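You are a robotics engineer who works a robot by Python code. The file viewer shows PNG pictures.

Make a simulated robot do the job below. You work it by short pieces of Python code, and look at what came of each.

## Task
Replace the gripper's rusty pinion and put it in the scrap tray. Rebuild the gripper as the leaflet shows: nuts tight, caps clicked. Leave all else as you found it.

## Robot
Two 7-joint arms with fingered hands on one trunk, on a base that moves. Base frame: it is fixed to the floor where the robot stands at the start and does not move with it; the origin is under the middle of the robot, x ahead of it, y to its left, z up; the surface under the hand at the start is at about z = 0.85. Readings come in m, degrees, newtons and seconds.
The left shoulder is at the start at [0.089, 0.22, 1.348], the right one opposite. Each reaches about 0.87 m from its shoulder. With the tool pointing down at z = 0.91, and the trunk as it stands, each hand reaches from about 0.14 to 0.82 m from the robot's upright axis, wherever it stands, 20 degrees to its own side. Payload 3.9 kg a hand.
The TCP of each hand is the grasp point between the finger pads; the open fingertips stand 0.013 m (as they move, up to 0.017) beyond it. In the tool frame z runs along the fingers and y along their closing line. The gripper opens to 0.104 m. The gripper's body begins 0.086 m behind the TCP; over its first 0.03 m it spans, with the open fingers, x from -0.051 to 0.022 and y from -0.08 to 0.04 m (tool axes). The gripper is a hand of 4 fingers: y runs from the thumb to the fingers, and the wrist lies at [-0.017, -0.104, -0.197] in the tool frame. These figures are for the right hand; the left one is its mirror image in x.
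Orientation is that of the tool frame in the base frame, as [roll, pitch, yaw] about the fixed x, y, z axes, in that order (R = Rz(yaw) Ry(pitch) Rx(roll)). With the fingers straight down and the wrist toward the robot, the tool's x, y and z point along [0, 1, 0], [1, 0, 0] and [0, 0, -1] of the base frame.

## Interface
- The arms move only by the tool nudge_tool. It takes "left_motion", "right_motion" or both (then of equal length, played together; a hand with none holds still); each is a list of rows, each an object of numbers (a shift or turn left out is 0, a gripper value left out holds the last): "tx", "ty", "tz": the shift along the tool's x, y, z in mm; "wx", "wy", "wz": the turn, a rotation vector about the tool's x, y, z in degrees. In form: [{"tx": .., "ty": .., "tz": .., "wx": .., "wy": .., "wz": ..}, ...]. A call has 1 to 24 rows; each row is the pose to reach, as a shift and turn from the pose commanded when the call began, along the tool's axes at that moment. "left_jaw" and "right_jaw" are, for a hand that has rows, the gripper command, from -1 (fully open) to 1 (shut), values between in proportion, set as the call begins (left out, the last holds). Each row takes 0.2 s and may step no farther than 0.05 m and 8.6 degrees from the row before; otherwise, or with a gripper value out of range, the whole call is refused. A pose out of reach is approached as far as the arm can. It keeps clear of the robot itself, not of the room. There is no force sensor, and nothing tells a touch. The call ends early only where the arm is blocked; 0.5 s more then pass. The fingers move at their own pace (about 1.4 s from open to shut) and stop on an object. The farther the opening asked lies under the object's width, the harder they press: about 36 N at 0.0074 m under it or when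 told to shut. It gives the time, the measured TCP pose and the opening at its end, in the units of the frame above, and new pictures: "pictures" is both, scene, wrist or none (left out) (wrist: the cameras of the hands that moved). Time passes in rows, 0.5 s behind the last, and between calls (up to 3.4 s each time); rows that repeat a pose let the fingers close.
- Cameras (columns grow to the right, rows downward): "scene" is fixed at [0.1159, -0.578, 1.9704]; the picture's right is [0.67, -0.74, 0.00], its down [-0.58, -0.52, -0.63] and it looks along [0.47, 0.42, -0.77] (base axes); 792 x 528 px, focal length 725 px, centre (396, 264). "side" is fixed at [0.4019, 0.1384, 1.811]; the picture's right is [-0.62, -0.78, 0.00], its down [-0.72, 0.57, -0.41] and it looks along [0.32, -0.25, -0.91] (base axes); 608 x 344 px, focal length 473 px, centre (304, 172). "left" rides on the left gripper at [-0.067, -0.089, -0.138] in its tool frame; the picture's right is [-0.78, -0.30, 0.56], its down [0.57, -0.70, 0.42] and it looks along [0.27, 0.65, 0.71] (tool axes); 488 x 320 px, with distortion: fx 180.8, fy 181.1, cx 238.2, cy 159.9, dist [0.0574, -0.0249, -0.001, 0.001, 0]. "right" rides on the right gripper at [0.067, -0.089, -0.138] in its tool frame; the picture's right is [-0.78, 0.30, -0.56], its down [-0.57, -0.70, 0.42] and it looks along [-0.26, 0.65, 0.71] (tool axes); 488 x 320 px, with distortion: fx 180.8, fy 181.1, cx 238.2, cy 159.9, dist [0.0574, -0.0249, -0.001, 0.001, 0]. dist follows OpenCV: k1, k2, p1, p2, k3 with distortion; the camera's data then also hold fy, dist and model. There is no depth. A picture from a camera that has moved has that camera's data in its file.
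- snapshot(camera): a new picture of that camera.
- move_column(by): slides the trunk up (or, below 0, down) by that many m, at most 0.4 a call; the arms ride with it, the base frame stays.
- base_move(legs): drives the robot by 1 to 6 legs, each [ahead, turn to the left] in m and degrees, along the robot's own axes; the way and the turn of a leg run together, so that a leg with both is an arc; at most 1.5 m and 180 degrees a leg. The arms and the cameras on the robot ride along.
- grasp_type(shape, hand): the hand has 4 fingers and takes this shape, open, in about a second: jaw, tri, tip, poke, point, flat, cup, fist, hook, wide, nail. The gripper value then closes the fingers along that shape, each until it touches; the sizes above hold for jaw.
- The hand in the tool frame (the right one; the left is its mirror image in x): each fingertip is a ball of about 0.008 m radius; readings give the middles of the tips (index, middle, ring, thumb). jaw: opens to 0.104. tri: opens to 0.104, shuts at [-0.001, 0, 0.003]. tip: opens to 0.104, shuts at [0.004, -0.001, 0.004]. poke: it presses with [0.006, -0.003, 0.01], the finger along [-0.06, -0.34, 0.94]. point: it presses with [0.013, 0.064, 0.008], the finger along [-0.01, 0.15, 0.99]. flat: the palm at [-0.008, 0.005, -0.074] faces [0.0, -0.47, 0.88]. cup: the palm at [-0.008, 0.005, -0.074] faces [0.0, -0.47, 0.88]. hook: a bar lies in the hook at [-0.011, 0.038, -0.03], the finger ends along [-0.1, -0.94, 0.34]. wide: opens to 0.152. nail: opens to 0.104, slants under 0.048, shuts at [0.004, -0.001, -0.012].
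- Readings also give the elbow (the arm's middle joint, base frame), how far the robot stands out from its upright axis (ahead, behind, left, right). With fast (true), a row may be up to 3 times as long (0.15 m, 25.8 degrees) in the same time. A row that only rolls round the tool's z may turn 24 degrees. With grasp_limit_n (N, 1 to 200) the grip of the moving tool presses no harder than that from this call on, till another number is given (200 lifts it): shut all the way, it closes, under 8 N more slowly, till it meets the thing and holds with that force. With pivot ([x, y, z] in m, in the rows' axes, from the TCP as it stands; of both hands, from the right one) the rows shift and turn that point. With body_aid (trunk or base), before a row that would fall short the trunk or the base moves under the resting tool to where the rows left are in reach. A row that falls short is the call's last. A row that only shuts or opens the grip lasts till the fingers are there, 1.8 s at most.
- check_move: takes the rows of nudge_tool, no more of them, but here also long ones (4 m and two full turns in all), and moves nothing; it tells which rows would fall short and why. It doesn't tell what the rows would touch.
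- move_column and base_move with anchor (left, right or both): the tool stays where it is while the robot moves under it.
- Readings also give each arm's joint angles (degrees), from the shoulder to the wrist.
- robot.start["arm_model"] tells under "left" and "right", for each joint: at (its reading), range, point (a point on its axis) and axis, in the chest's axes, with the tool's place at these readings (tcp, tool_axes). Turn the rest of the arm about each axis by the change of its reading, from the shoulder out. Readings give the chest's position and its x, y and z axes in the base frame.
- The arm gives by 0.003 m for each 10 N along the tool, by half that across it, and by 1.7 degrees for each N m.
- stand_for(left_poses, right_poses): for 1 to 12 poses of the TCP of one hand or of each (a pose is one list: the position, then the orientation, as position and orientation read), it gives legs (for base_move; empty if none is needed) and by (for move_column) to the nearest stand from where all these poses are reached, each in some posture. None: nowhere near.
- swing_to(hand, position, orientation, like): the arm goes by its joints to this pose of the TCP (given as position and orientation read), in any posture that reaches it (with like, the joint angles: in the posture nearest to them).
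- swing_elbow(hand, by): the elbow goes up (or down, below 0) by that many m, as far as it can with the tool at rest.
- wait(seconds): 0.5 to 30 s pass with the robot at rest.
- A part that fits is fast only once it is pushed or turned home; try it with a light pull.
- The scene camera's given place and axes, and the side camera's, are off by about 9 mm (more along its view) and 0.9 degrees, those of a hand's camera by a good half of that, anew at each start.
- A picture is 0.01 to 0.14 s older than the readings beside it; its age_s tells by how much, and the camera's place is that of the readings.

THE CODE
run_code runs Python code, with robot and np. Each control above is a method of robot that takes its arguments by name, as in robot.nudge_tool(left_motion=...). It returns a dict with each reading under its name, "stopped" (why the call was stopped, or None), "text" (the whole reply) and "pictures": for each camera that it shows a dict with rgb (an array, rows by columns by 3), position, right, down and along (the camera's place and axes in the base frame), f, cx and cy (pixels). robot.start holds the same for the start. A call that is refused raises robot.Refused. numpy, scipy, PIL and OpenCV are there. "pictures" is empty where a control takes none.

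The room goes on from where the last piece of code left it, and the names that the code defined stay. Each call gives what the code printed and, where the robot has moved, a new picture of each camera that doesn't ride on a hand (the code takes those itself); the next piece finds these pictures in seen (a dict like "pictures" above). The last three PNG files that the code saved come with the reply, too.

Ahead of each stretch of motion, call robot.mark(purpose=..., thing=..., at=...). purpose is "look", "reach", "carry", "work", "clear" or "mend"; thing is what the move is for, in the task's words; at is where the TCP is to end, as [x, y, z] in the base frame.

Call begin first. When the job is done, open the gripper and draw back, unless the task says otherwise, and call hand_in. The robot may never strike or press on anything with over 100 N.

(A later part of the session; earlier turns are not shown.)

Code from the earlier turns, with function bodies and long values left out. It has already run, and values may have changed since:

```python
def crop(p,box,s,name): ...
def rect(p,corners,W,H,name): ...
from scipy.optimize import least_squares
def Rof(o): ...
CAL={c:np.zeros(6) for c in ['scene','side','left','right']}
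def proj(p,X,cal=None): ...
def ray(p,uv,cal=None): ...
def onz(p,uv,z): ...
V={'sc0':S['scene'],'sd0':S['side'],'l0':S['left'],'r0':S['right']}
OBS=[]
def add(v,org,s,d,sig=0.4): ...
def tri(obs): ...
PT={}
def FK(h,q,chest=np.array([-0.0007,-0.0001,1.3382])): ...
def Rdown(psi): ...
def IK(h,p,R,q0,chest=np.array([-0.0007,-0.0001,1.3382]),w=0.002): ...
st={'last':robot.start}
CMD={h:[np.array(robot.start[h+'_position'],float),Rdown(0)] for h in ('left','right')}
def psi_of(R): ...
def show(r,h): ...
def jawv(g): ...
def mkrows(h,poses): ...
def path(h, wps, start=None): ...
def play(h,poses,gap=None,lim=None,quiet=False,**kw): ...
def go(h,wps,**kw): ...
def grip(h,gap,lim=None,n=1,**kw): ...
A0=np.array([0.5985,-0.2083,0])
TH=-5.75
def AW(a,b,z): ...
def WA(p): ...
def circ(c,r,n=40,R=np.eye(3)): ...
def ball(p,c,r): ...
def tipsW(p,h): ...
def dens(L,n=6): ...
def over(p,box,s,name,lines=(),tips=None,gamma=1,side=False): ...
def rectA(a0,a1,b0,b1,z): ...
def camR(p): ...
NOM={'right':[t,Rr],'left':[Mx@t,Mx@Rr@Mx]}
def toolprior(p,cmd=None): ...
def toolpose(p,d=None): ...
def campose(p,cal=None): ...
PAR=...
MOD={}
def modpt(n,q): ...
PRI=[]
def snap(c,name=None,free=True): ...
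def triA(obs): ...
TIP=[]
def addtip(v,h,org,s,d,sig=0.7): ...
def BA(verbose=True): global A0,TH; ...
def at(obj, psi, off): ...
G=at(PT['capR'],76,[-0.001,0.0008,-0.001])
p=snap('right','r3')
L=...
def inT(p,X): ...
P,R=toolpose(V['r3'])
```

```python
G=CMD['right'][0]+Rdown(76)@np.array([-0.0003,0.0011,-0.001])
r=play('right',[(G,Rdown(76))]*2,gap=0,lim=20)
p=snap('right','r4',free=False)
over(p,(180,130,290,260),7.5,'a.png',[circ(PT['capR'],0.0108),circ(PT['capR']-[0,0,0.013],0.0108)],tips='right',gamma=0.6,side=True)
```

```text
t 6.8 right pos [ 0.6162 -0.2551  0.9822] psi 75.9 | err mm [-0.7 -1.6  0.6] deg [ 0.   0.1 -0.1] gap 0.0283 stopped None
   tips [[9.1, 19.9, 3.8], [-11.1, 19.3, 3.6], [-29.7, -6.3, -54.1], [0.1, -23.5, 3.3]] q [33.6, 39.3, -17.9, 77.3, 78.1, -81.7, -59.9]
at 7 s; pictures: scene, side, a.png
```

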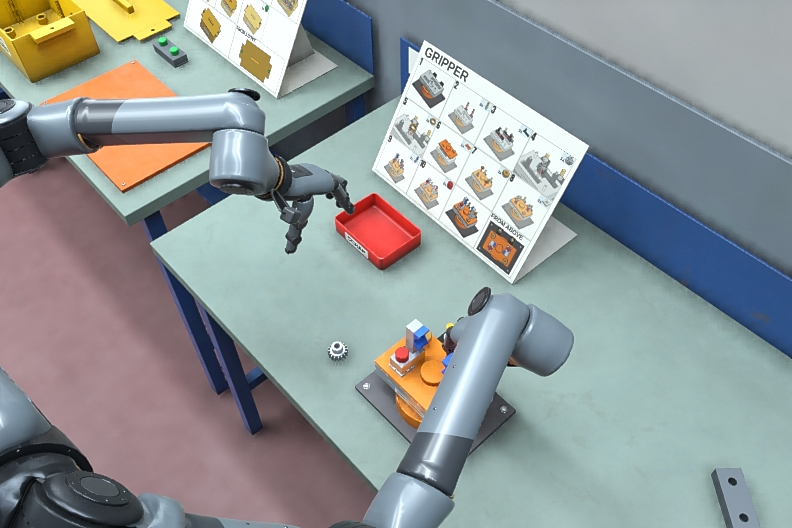

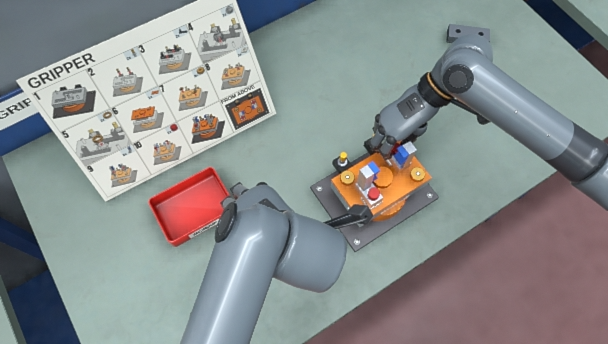

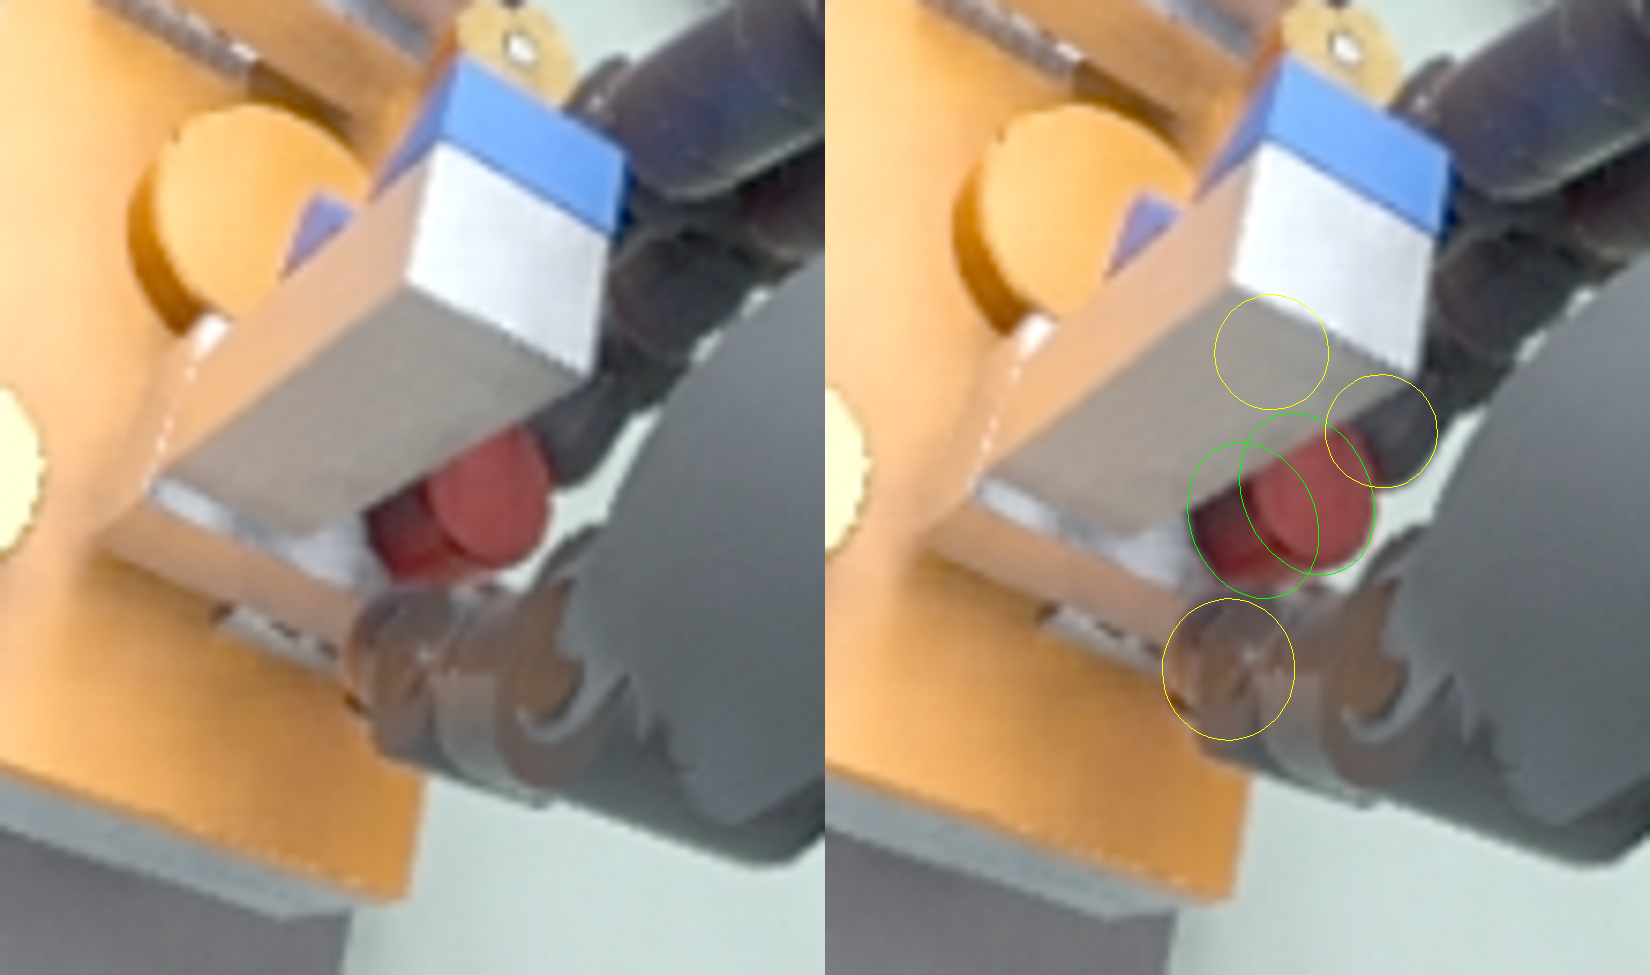

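```python
def rd(h='right'):
    r=robot.wait(seconds=0.5); st['last']=r; show(r,h); return r
r=rd()
p=snap('right','r4',free=False)
over(p,(180,130,290,260),7.5,'a.png',[circ(PT['capR'],0.0108),circ(PT['capR']-[0,0,0.013],0.0108)],tips='right',gamma=0.6,side=True)
print(r['text'])
```

```text
t 7.7 right pos [ 0.6162 -0.2552  0.9823] psi 75.9 | err mm [-0.7 -1.7  0.7] deg [ 0.   0.1 -0.1] gap 0.0188 stopped None
   tips [[8.7, 13.8, 3.4], [-11.2, 16.4, 2.8], [-31.1, -6.9, -56.0], [0.4, -17.3, 2.0]] q [33.6, 39.3, -17.9, 77.3, 78.1, -81.7, -59.9]
clock: 7.7
left_position: [0.6041, 0.0447, 1.1079]
left_orientation: [-180.0, 0.1, 90.0]
left_finger_gap: 0.1035
left_shape: jaw
left_fingertips: [[-0.0115, 0.0582, 0.0029], [0.0109, 0.0602, 0.0045], [0.0345, 0.0602, 0.0], [0.0001, -0.0599, 0.0011]]
left_joint angles: [64.3, 46.1, -53.8, 95.1, -133.1, 78.6, -122.1]
left_elbow: [0.335, 0.3644, 1.2853]
right_position: [0.6162, -0.2552, 0.9823]
right_orientation: [180.0, -0.1, 165.9]
right_finger_gap: 0.0188
right_shape: tri
right_fingertips: [[0.0087, 0.0138, 0.0034], [-0.0112, 0.0164, 0.0028], [-0.0311, -0.0069, -0.056], [0.0004, -0.0173, 0.002]]
right_joint angles: [33.6, 39.3, -17.9, 77.3, 78.1, -81.7, -59.9]
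right_elbow: [0.254, -0.3791, 1.1684]
trunk travel left (down, up): [-0.79, 0.15]
robot x, y, heading: [-0.0013, 0.0012, -0.1]
stands out: [0.682, 0.235, 0.437, 0.456]
chest position: [-0.0005, -0.0003, 1.3371]
chest axes: [[1.0, 0.0, -0.0001], [0.0, 1.0, 0.0], [0.0001, 0.0, 1.0]]
at 8 s; pictures: scene, side, a.png
```

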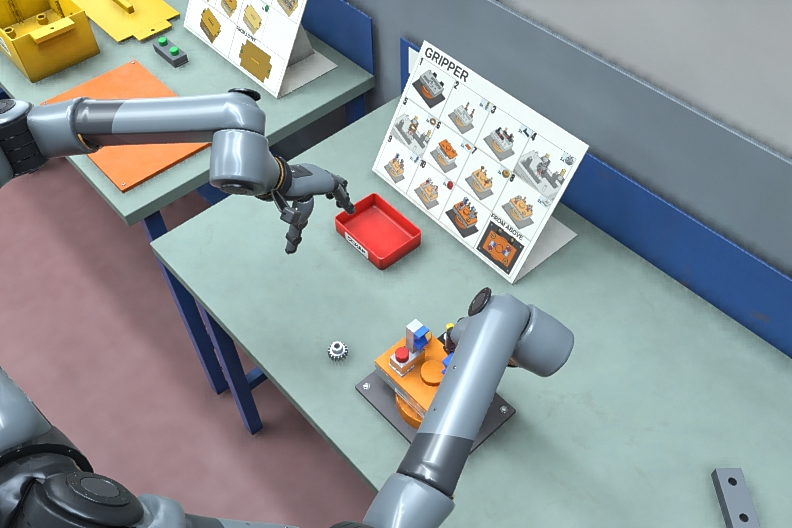

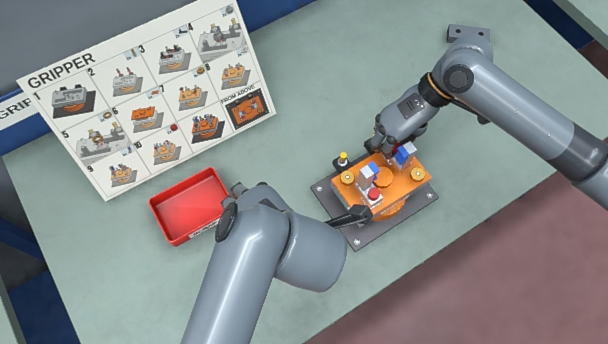

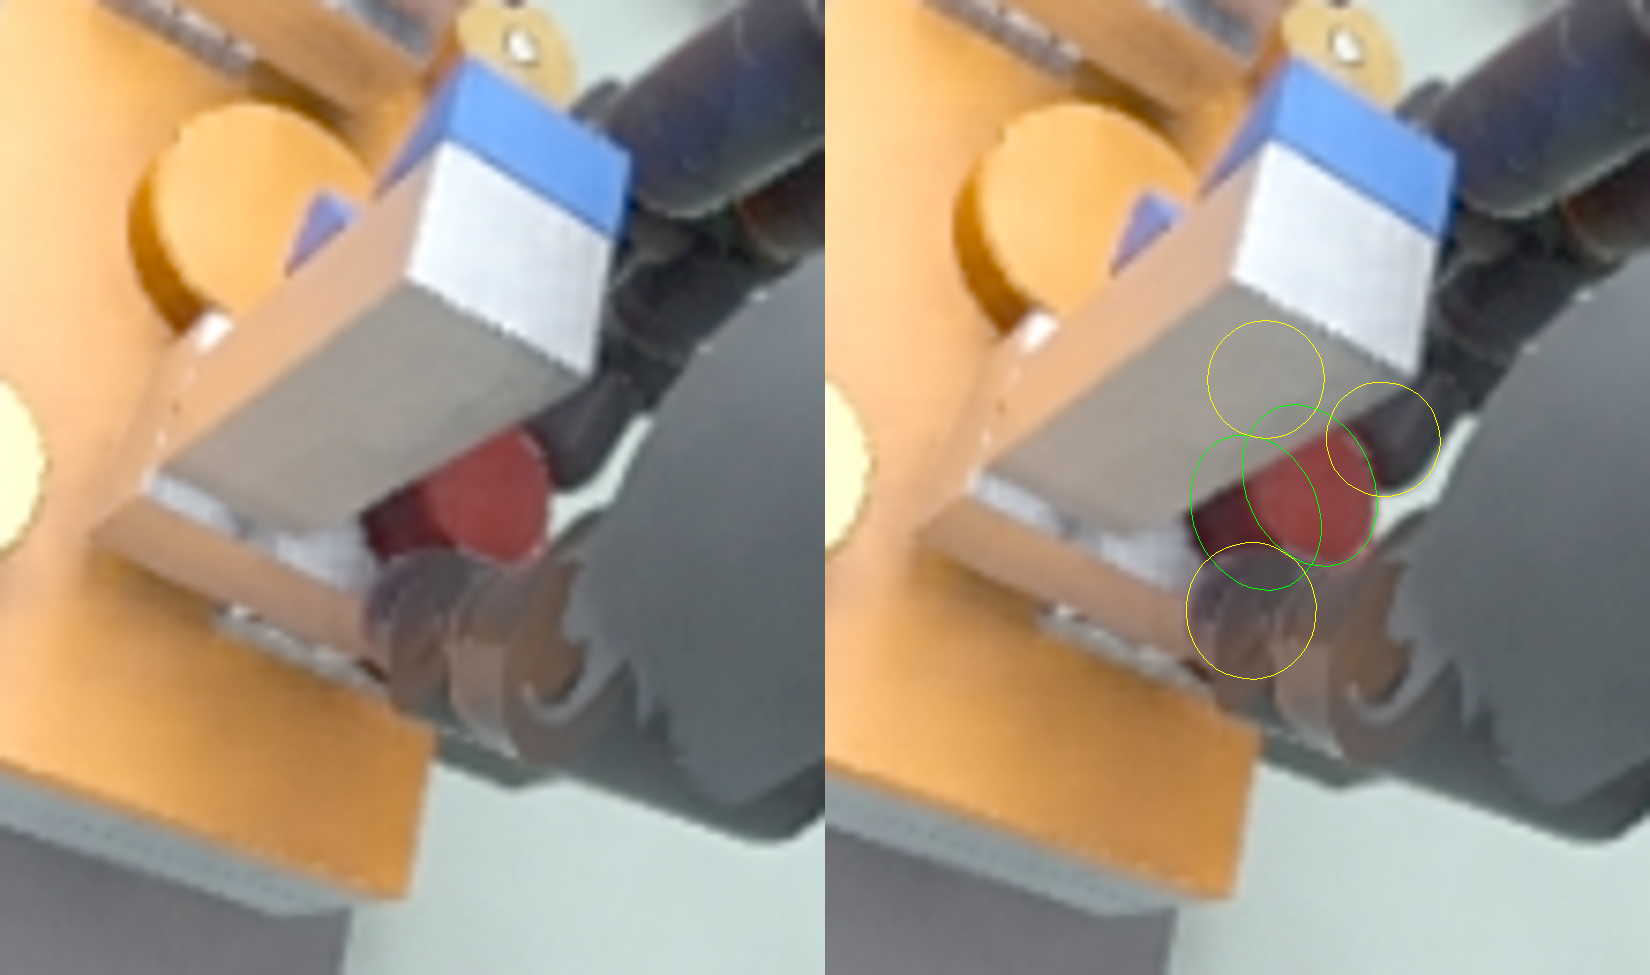

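```python
REC={}
REC['capR_on']=(CMD['right'][0].copy(),CMD['right'][1].copy())
G=CMD['right'][0].copy()
robot.mark(purpose='work',thing='far cap',at=(G+[0,0,0.025]).tolist())
r=go('right',[(G+[0,0,0.009],None,0.0015),(G+[0,0,0.025],None,0.005)])
p=snap('right','r5')
over(p,(170,140,290,270),7,'a.png',[circ(PT['capR'],0.0108)],tips='right',gamma=0.6,side=True)
```

```text
t 10.2 right pos [ 0.6163 -0.2559  1.0074] psi 75.9 | err mm [-0.6 -2.4  0.8] deg [ 0.   0.  -0.1] gap 0.0146 stopped None
   tips [[8.0, 14.3, 4.4], [-11.8, 13.2, 3.8], [-29.9, -4.2, -64.6], [1.2, -14.0, 1.4]] q [34.3, 40.5, -16.8, 79.8, 78.8, -83.7, -57.5]
at 10 s; pictures: scene, side, a.png
```

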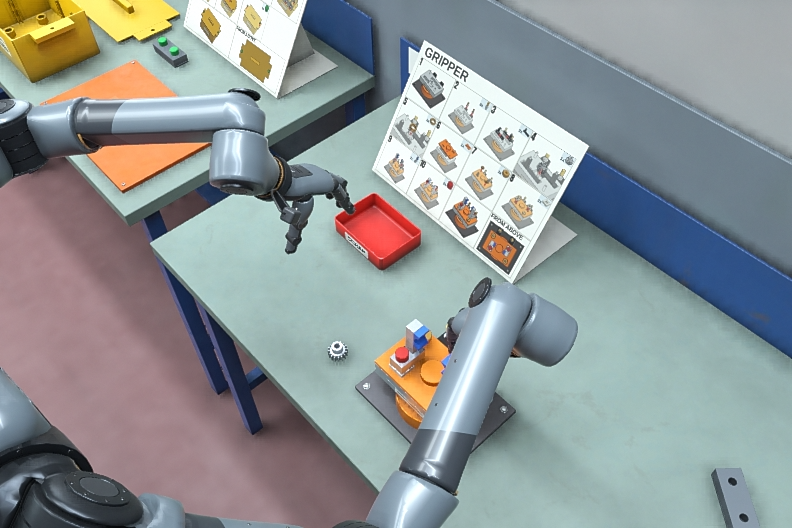

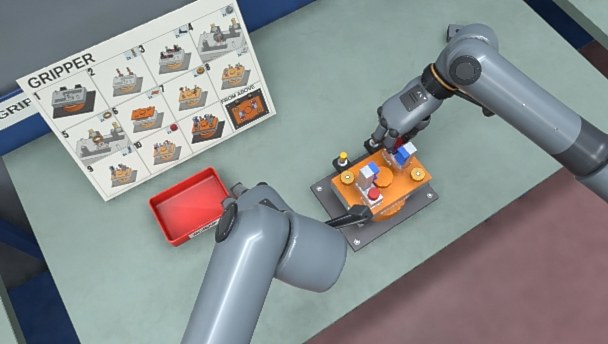

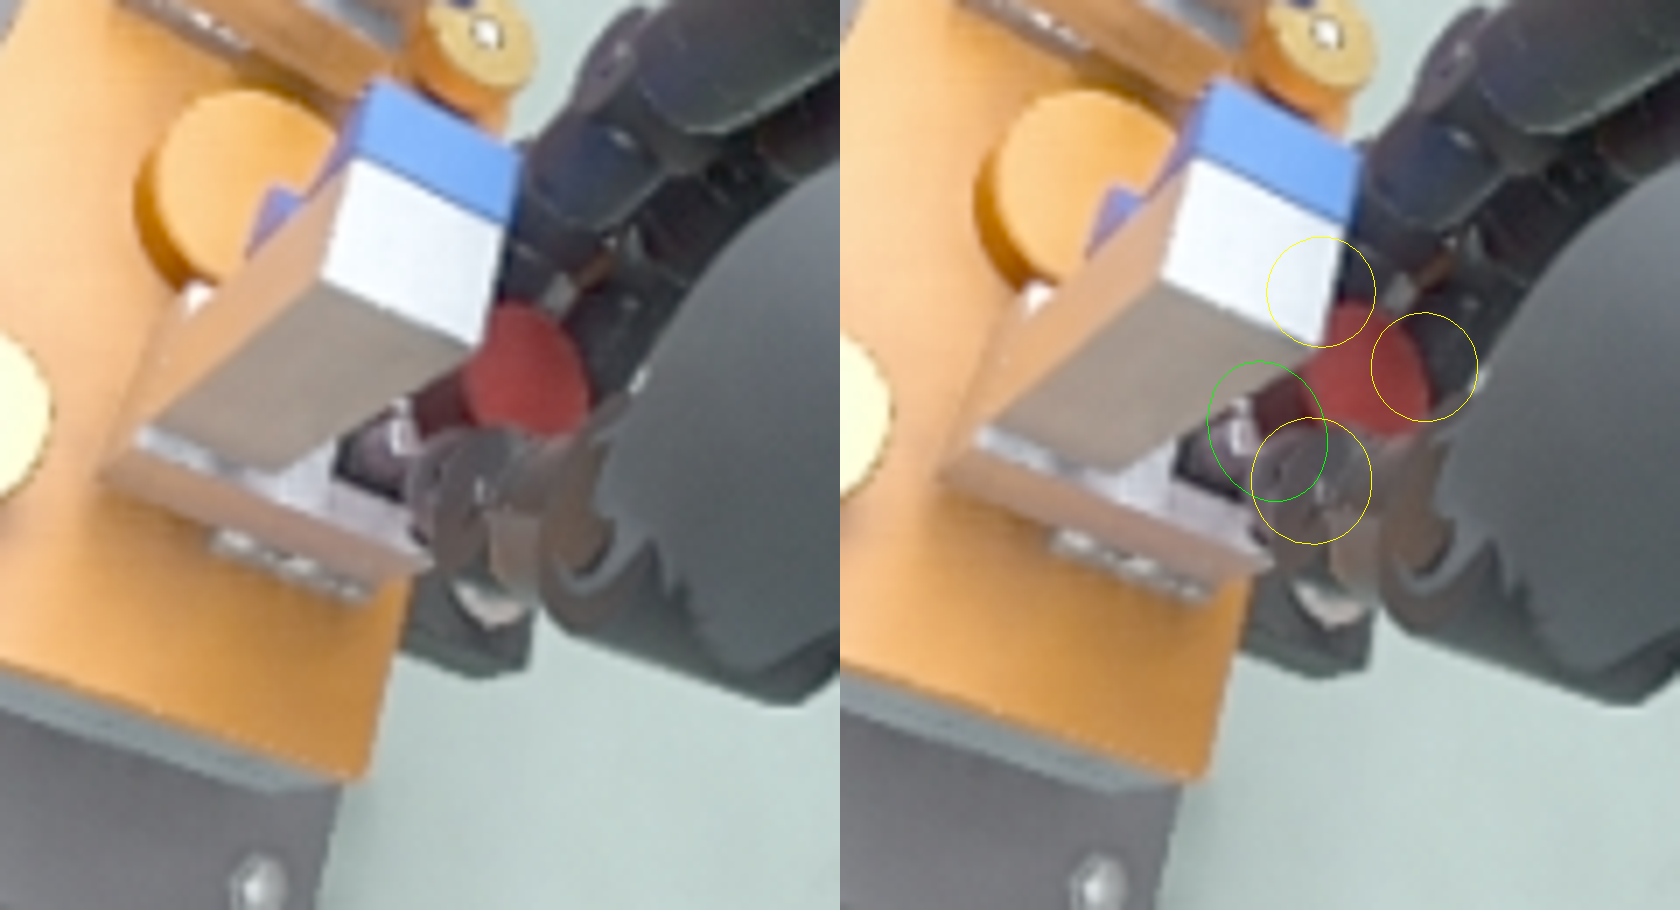

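```python
def play2(pr,pl,gapr=None,gapl=None,**kw):
    n=max(len(pr),len(pl)); pr=pr+[pr[-1]]*(n-len(pr)); pl=pl+[pl[-1]]*(n-len(pl)); assert n<=24,n
    a=dict(right_motion=mkrows('right',pr),left_motion=mkrows('left',pl)); a.update(kw)
    if gapr is not None: a['right_jaw']=jawv(gapr)
    if gapl is not None: a['left_jaw']=jawv(gapl)
    r=robot.nudge_tool(**a); st['last']=r
    CMD['right']=[pr[-1][0].copy(),pr[-1][1].copy()]; CMD['left']=[pl[-1][0].copy(),pl[-1][1].copy()]
    show(r,'right'); show(r,'left')
    if r['stopped']: print(r['text']); raise RuntimeError('stopped')
    return r
def chk(h,poses):
    r=robot.check_move(**{h+'_motion':mkrows(h,poses)}); print(r['text'])
SL={'capR':np.array([0.62,-0.51])}
G=CMD['right'][0].copy()
pr=path('right',[(G+[0.003,-0.005,0.022],76,0.025),((0.63,-0.33,1.035),60,0.04),((0.625,-0.46,0.96),5,0.04),((*SL['capR'],0.885),-20,0.03)])
pl=path('left',[((0.52,0.27,1.10),-10,0.025)])
print(len(pr),len(pl)); chk('right',pr); chk('left',pl)
```

```text
14 10
every row is in reach
right fingertips at the last pose, as now bent (base frame): [[0.637, -0.509, 0.881], [0.628, -0.526, 0.882], [0.606, -0.538, 0.95], [0.606, -0.505, 0.883]]
every row is in reach
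left fingertips at the last pose, as now bent (base frame): [[0.576, 0.248, 1.097], [0.581, 0.271, 1.096], [0.586, 0.294, 1.1], [0.461, 0.281, 1.099]]
at 10 s; pictures: scene, side
```

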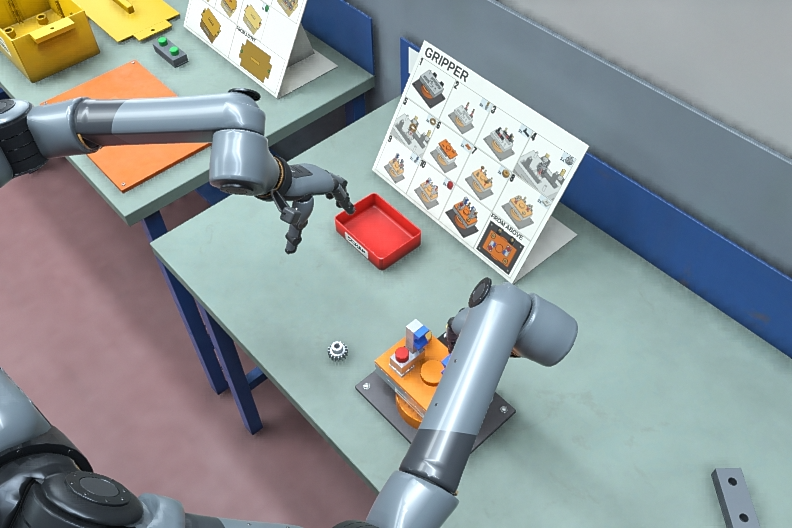

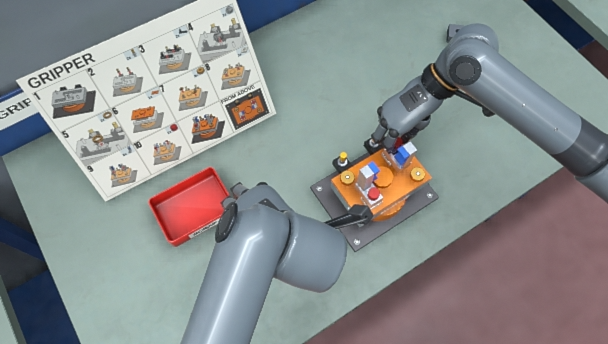

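```python
robot.mark(purpose='carry',thing='far cap',at=[*SL['capR'],0.863])
r=play2(pr,pl)
p=snap('right','r6')
def TW(p,x): P,R=toolpose(p); return P+R@(np.array(x)/1000)
over(p,(200,150,290,250),9,'a.png',[circ(TW(p,(-1.2,2.3,-1.2)),0.0108),circ(TW(p,(-1.2,2.3,11.8)),0.0108)],tips='right',gamma=0.6,side=True)
s=snap('scene','sc6'); d=snap('side','sd6'); crop(d,(310,120,450,250),8,'b.png')
```

```text
t 13.5 right pos [ 0.6196 -0.5106  0.8859] psi -19.7 | err mm [-0.4 -0.6  0.9] deg [ 0.1 -0.   0.3] gap 0.0133 stopped None
   tips [[8.0, 14.3, 4.4], [-11.8, 13.2, 3.8], [-29.9, -4.2, -64.6], [0.2, -14.8, 1.6]] q [17.0, 36.5, -5.2, 67.1, 25.5, -49.4, 20.1]
t 13.5 left pos [0.5207 0.2714 1.0993] psi -9.9 | err mm [ 0.7  1.4 -0.7] deg [ 0.1 -0.2  0.1] gap 0.1035 stopped None
   tips [[-11.5, 58.2, 2.9], [10.9, 60.2, 4.5], [34.5, 60.2, 0.0], [0.1, -59.9, 1.1]] q [38.9, 94.7, -45.3, 114.5, -104.7, 46.1, -149.6]
at 14 s; pictures: scene, side, a.png, b.png
```

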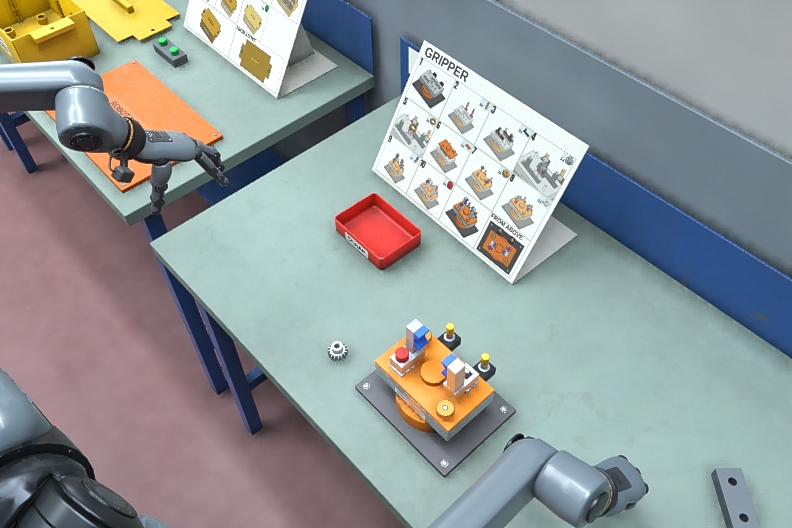

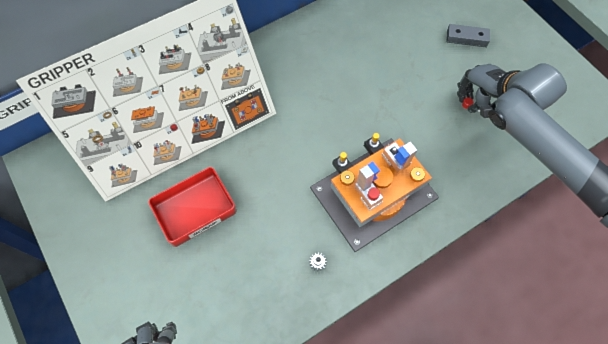

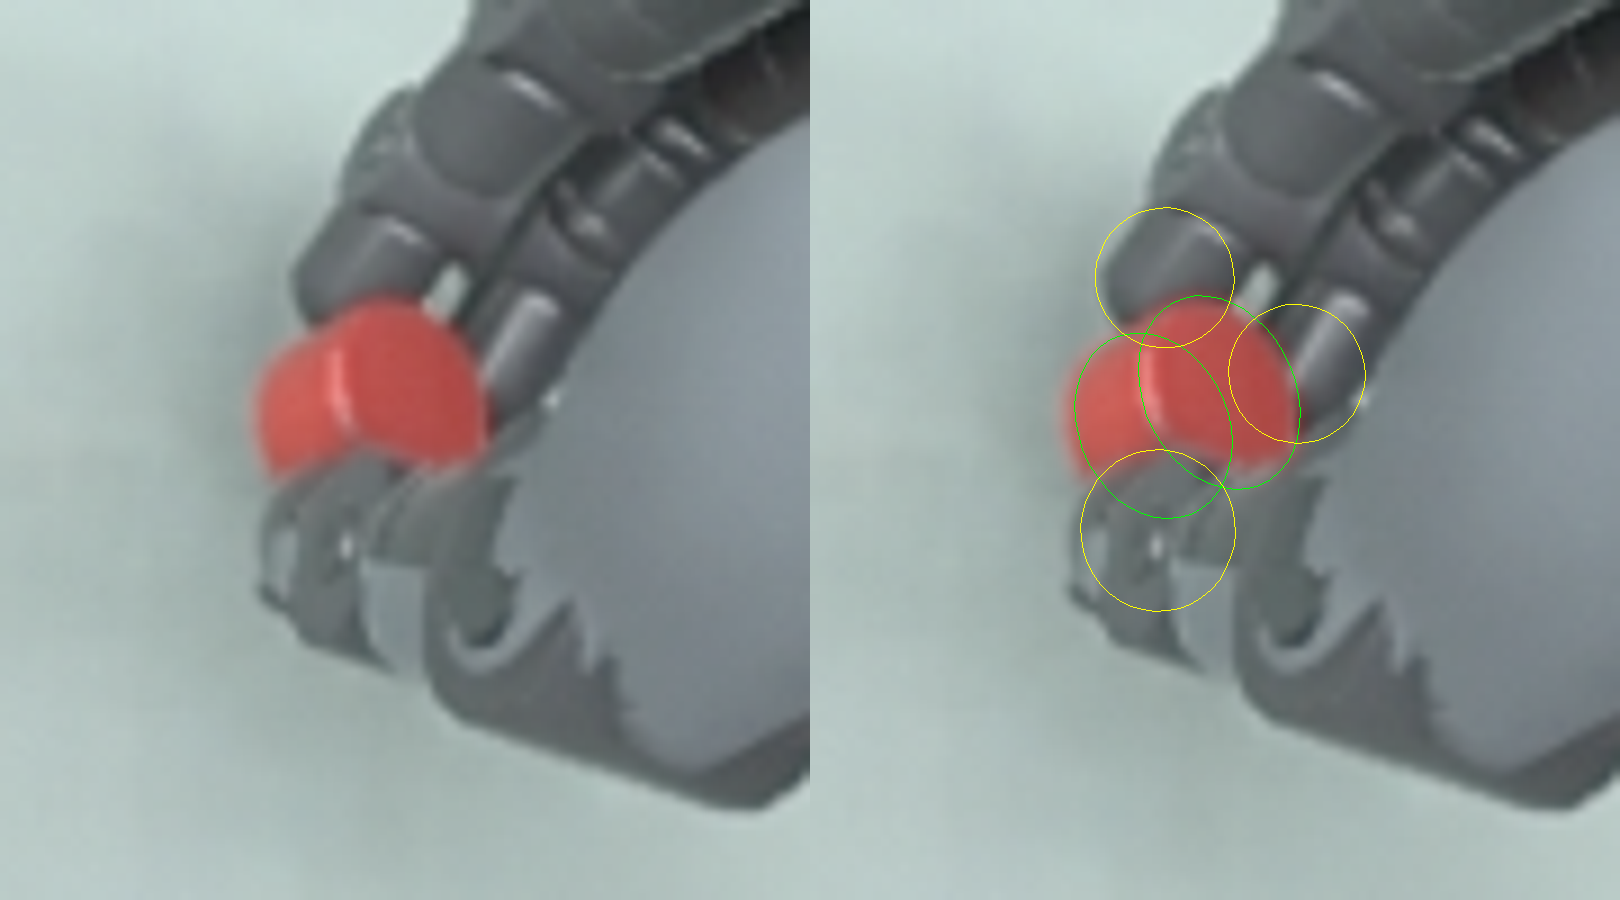

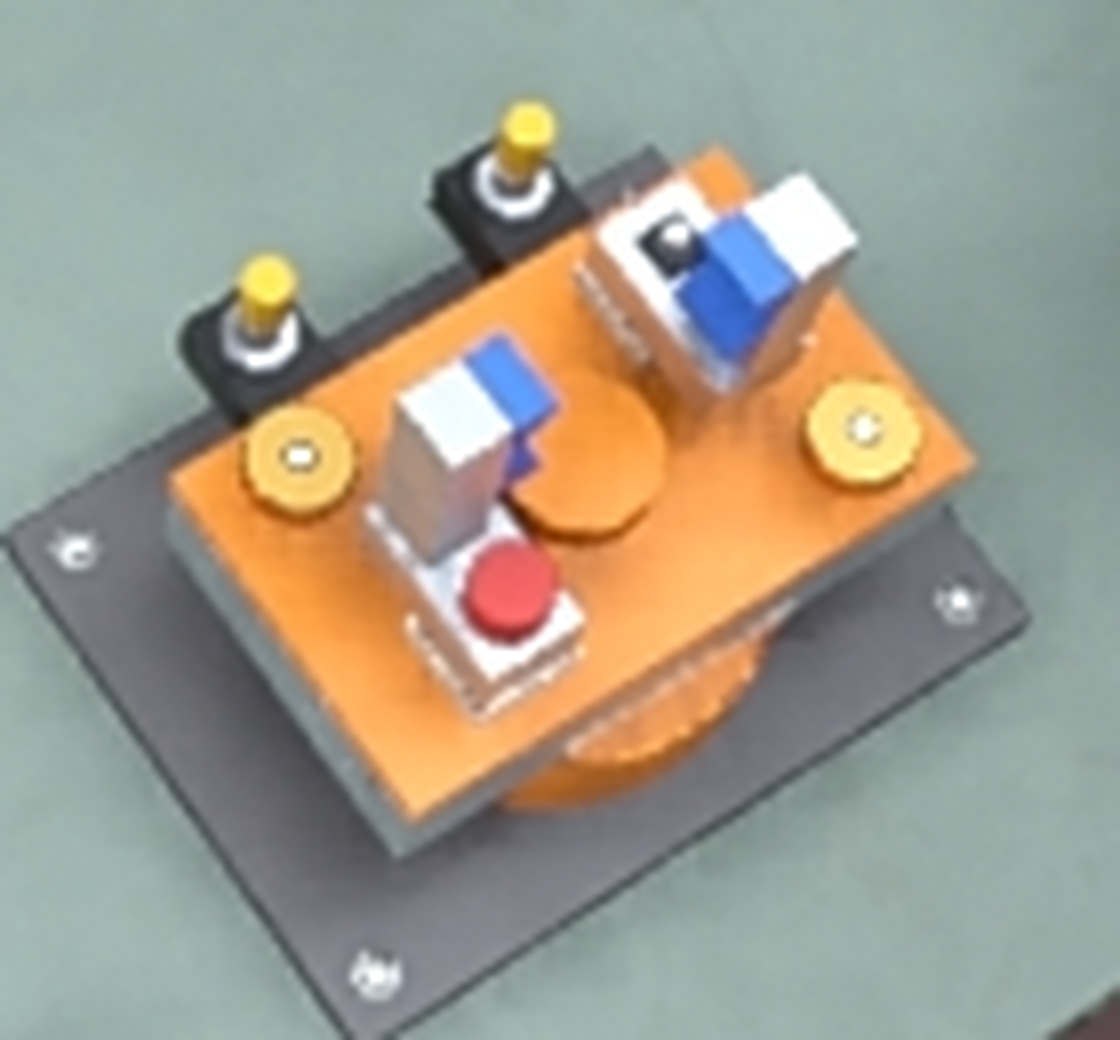

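```python
r=go('right',[((*SL['capR'],0.869),-20,0.008),((*SL['capR'],0.8635),-20,0.003)])
p=snap('right','r7')
robot.mark(purpose='clear',thing='far cap',at=[*SL['capR'],0.90])
r=grip('right',0.036)
REC['capR_tab']=(CMD['right'][0].copy(),CMD['right'][1].copy())
p2=snap('right','r8')
over(p,(200,150,290,250),9,'a.png',[circ(TW(p,(-1.2,2.3,-1.2)),0.0108),circ(TW(p,(-1.2,2.3,11.8)),0.0108)],tips='right',gamma=0.6,side=True)
over(p2,(200,150,290,250),9,'b.png',[circ(TW(p2,(-1.2,2.3,-1.2)),0.0108),circ(TW(p2,(-1.2,2.3,11.8)),0.0108)],tips='right',gamma=0.6,side=True)
```

```text
t 14.7 right pos [ 0.6197 -0.5118  0.8639] psi -20.3 | err mm [-0.3 -1.8  0.4] deg [ 0.2 -0.2 -0.3] gap 0.0134 stopped None
   tips [[8.0, 14.3, 4.4], [-10.5, 12.8, 3.7], [-29.9, -4.2, -64.6], [0.5, -14.7, 2.1]] q [18.1, 35.1, -6.1, 62.6, 24.7, -46.1, 20.0]
t 16.1 right pos [ 0.6196 -0.512   0.8639] psi -20.3 | err mm [-0.4 -2.   0.4] deg [ 0.2 -0.2 -0.3] gap 0.0369 stopped None
   tips [[8.7, 25.6, 3.8], [-11.0, 26.3, 4.4], [-30.2, -7.3, -55.1], [0.3, -27.0, 3.2]] q [18.1, 35.1, -6.1, 62.7, 24.7, -46.1, 20.0]
at 16 s; pictures: scene, side, a.png, b.png
```

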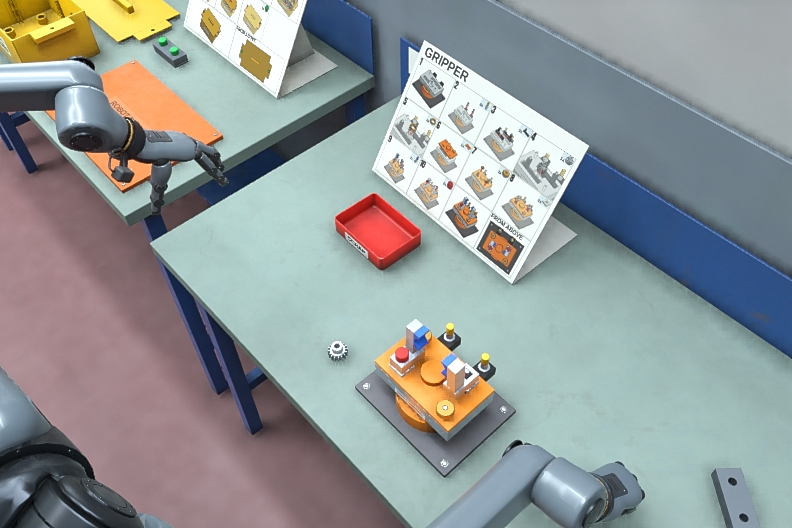

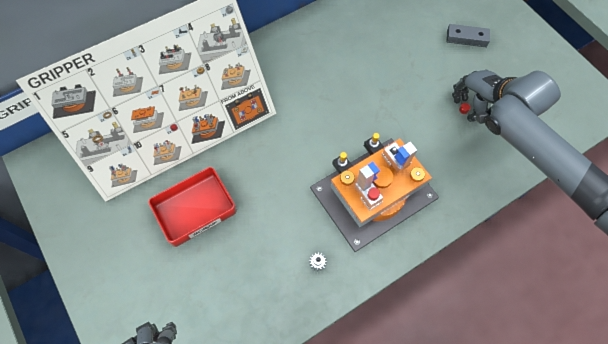

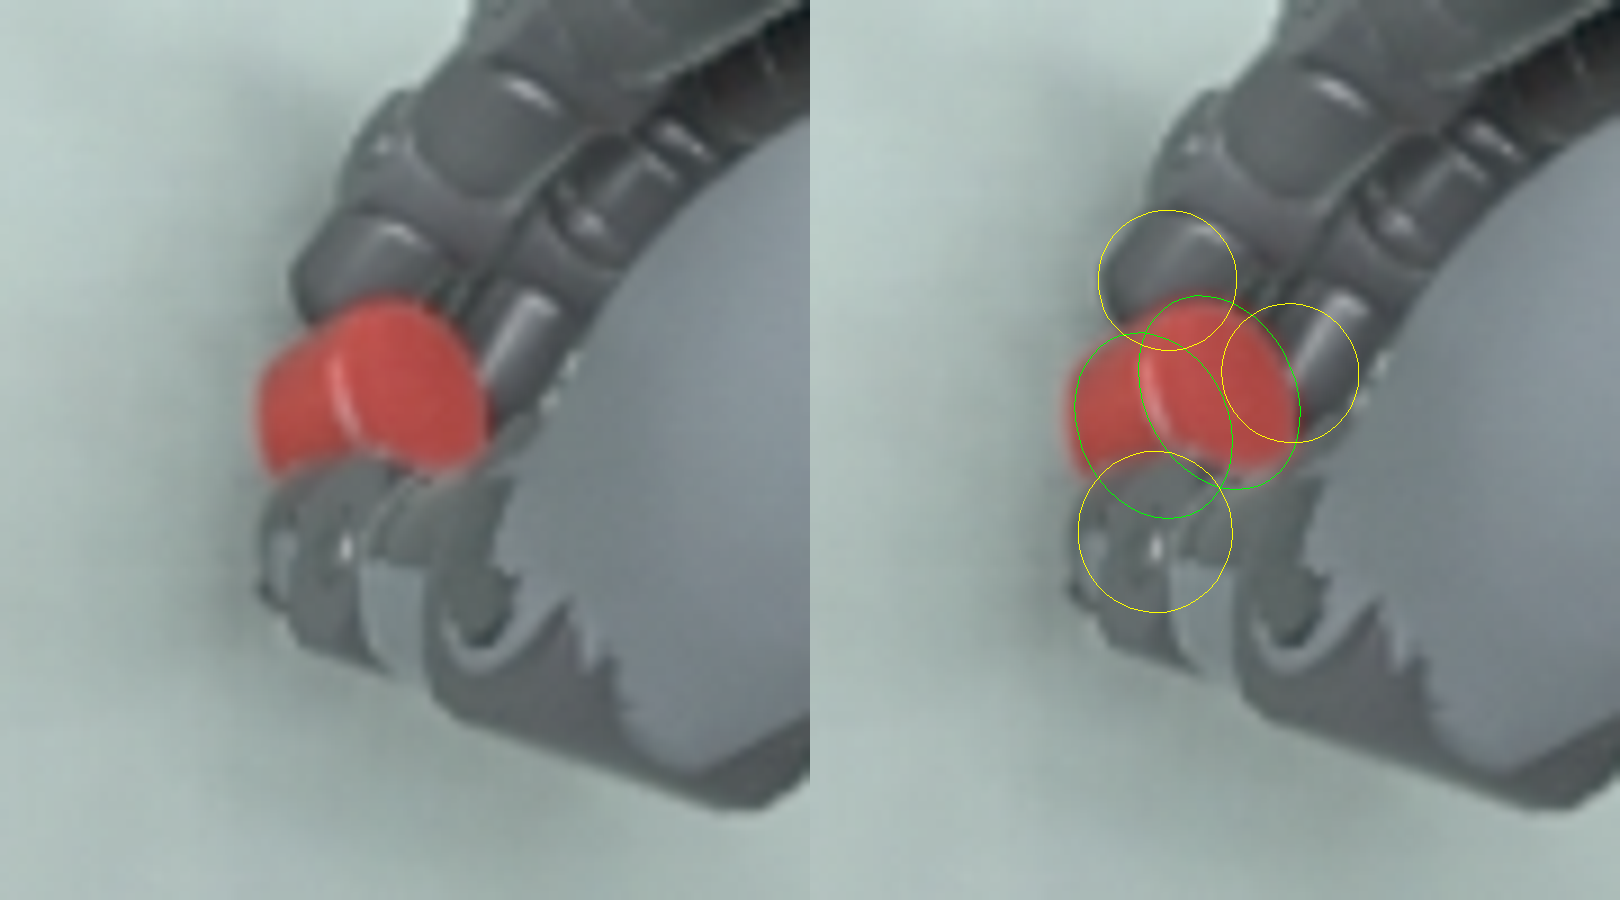

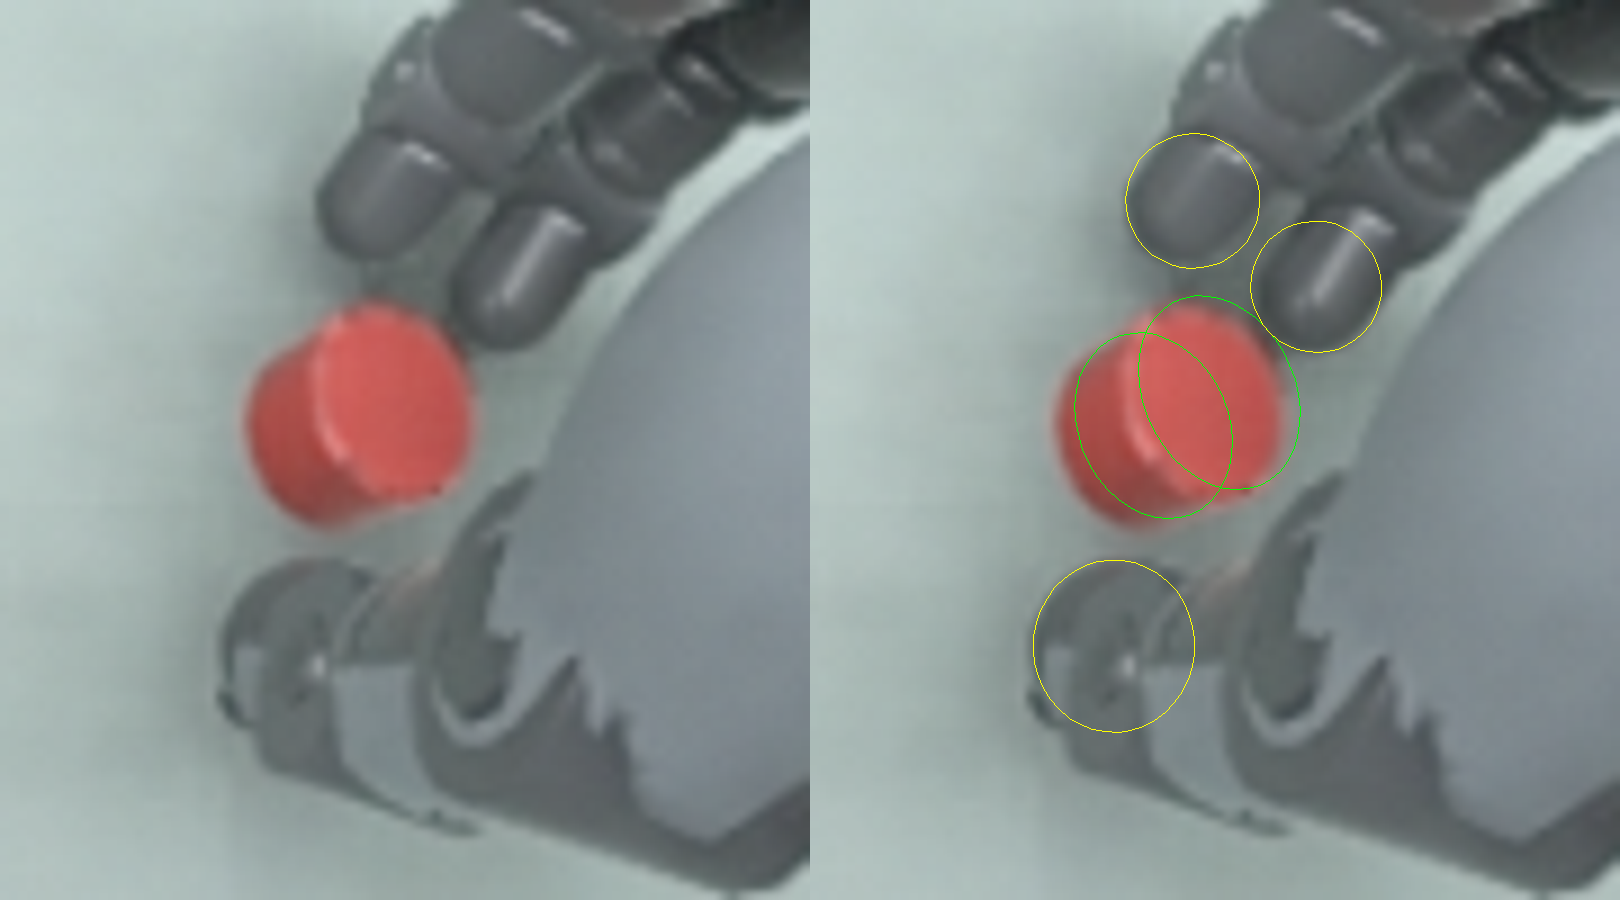

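```python
CMD['right'][0]=CMD['right'][0]+np.array([-0.0003,-0.0013,0.0007])
for k in('capR_on','capR_tab'): REC[k]=(REC[k][0]+np.array([-0.0003,-0.0013,0.0007]),REC[k][1])
PL=-103
G=at(PT['capL'],PL,[-0.0012,0.001,-0.001]); print(G)
P0=CMD['right'][0]
pr=path('right',[(P0+[0,0,0.03],-20,0.02),((0.59,-0.40,1.02),-45,0.045),((0.575,-0.30,1.065),-72,0.04),((G[0],G[1],1.055),PL,0.04)])
print(len(pr)); chk('right',pr+path('right',[(G,PL,0.02)],start=pr[-1]))
q=np.array(st['last']['right_joint angles'])
for p_,R_ in pr[::3]+[(G,Rdown(PL))]:
    q,e=IK('right',p_,R_,q); print(np.round(q),round(e,1))
```

```text
[ 0.5734 -0.157   0.9815]
14
every row is in reach
right fingertips at the last pose, as now bent (base frame): [[0.576, -0.184, 0.977], [0.557, -0.18, 0.977], [0.546, -0.143, 1.036], [0.579, -0.13, 0.978]]
[ 18.  36.  -6.  65.  25. -48.  20.] 0.0
[ 13.  32.  -3.  87.   9. -69.  40.] 0.0
[ 17.  23.  -7.  99.  -7. -95.  59.] 0.0
[  26.   10.  -10.   96.  -24. -113.   74.] 0.0
[  37.  -21.    7.   76.  -59. -113.   90.] 1.1
[  37.  -21.    6.   62.  -52. -112.  110.] 0.0
at 16 s; pictures: scene, side
```

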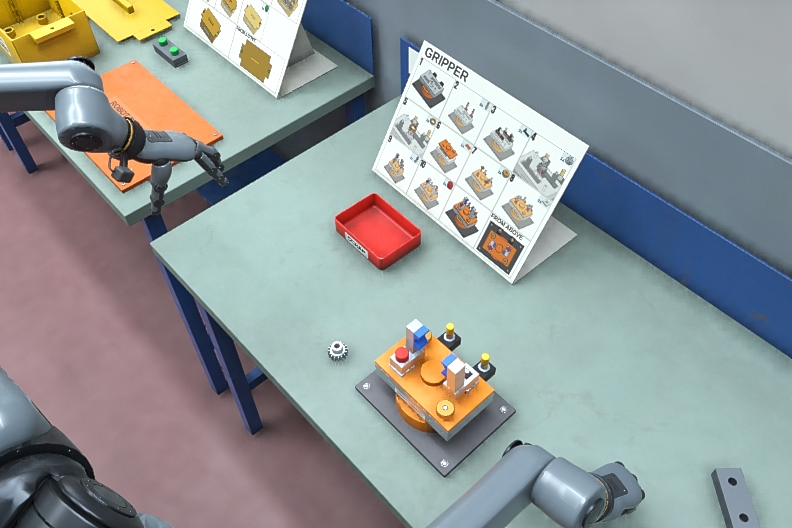

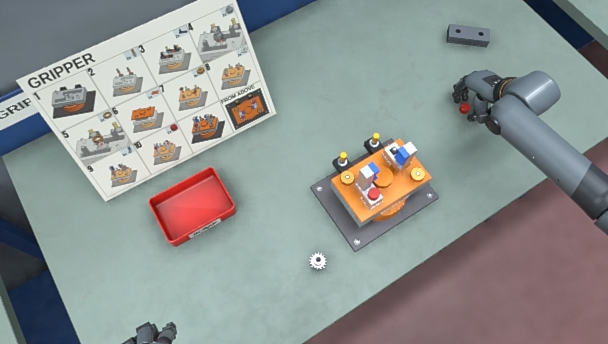

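```python
PL=-101
G=at(PT['capL'],PL,[-0.0012,0.001,-0.001])
robot.mark(purpose='reach',thing='near cap',at=G.tolist())
r=go('right',[(P0+[0,0,0.03],-20,0.02),((0.59,-0.40,1.02),-45,0.045),((0.575,-0.30,1.062),-70,0.04),((G[0],G[1],1.052),PL,0.04)],gap=0.04)
p=snap('right','r9')
def model(p=None):
    q=PAR; L=[rectA(-q['ca'],q['ca'],-q['cb'],q['cb'],q['cz']),rectA(q['bo']-q['ba'],q['bo']+q['ba'],-q['bb'],q['bb'],q['bz'])]
    return L
over(p,(110,90,310,320),6,'a.png',model()+[circ(PT['capL'],0.0108)],gamma=0.8)
```

```text
t 21.9 right pos [ 0.5732 -0.1569  1.0509] psi -101.0 | err mm [-0.2  0.  -1.1] deg [-0.1 -0.1 -0. ] gap 0.0401 stopped None
   tips [[9.6, 27.9, 3.6], [-11.0, 27.9, 4.1], [-30.2, -7.4, -54.5], [-0.1, -29.0, 2.8]] q [94.1, 40.0, -103.7, 91.9, 92.5, -98.3, 168.4]
at 22 s; pictures: scene, side, a.png
```

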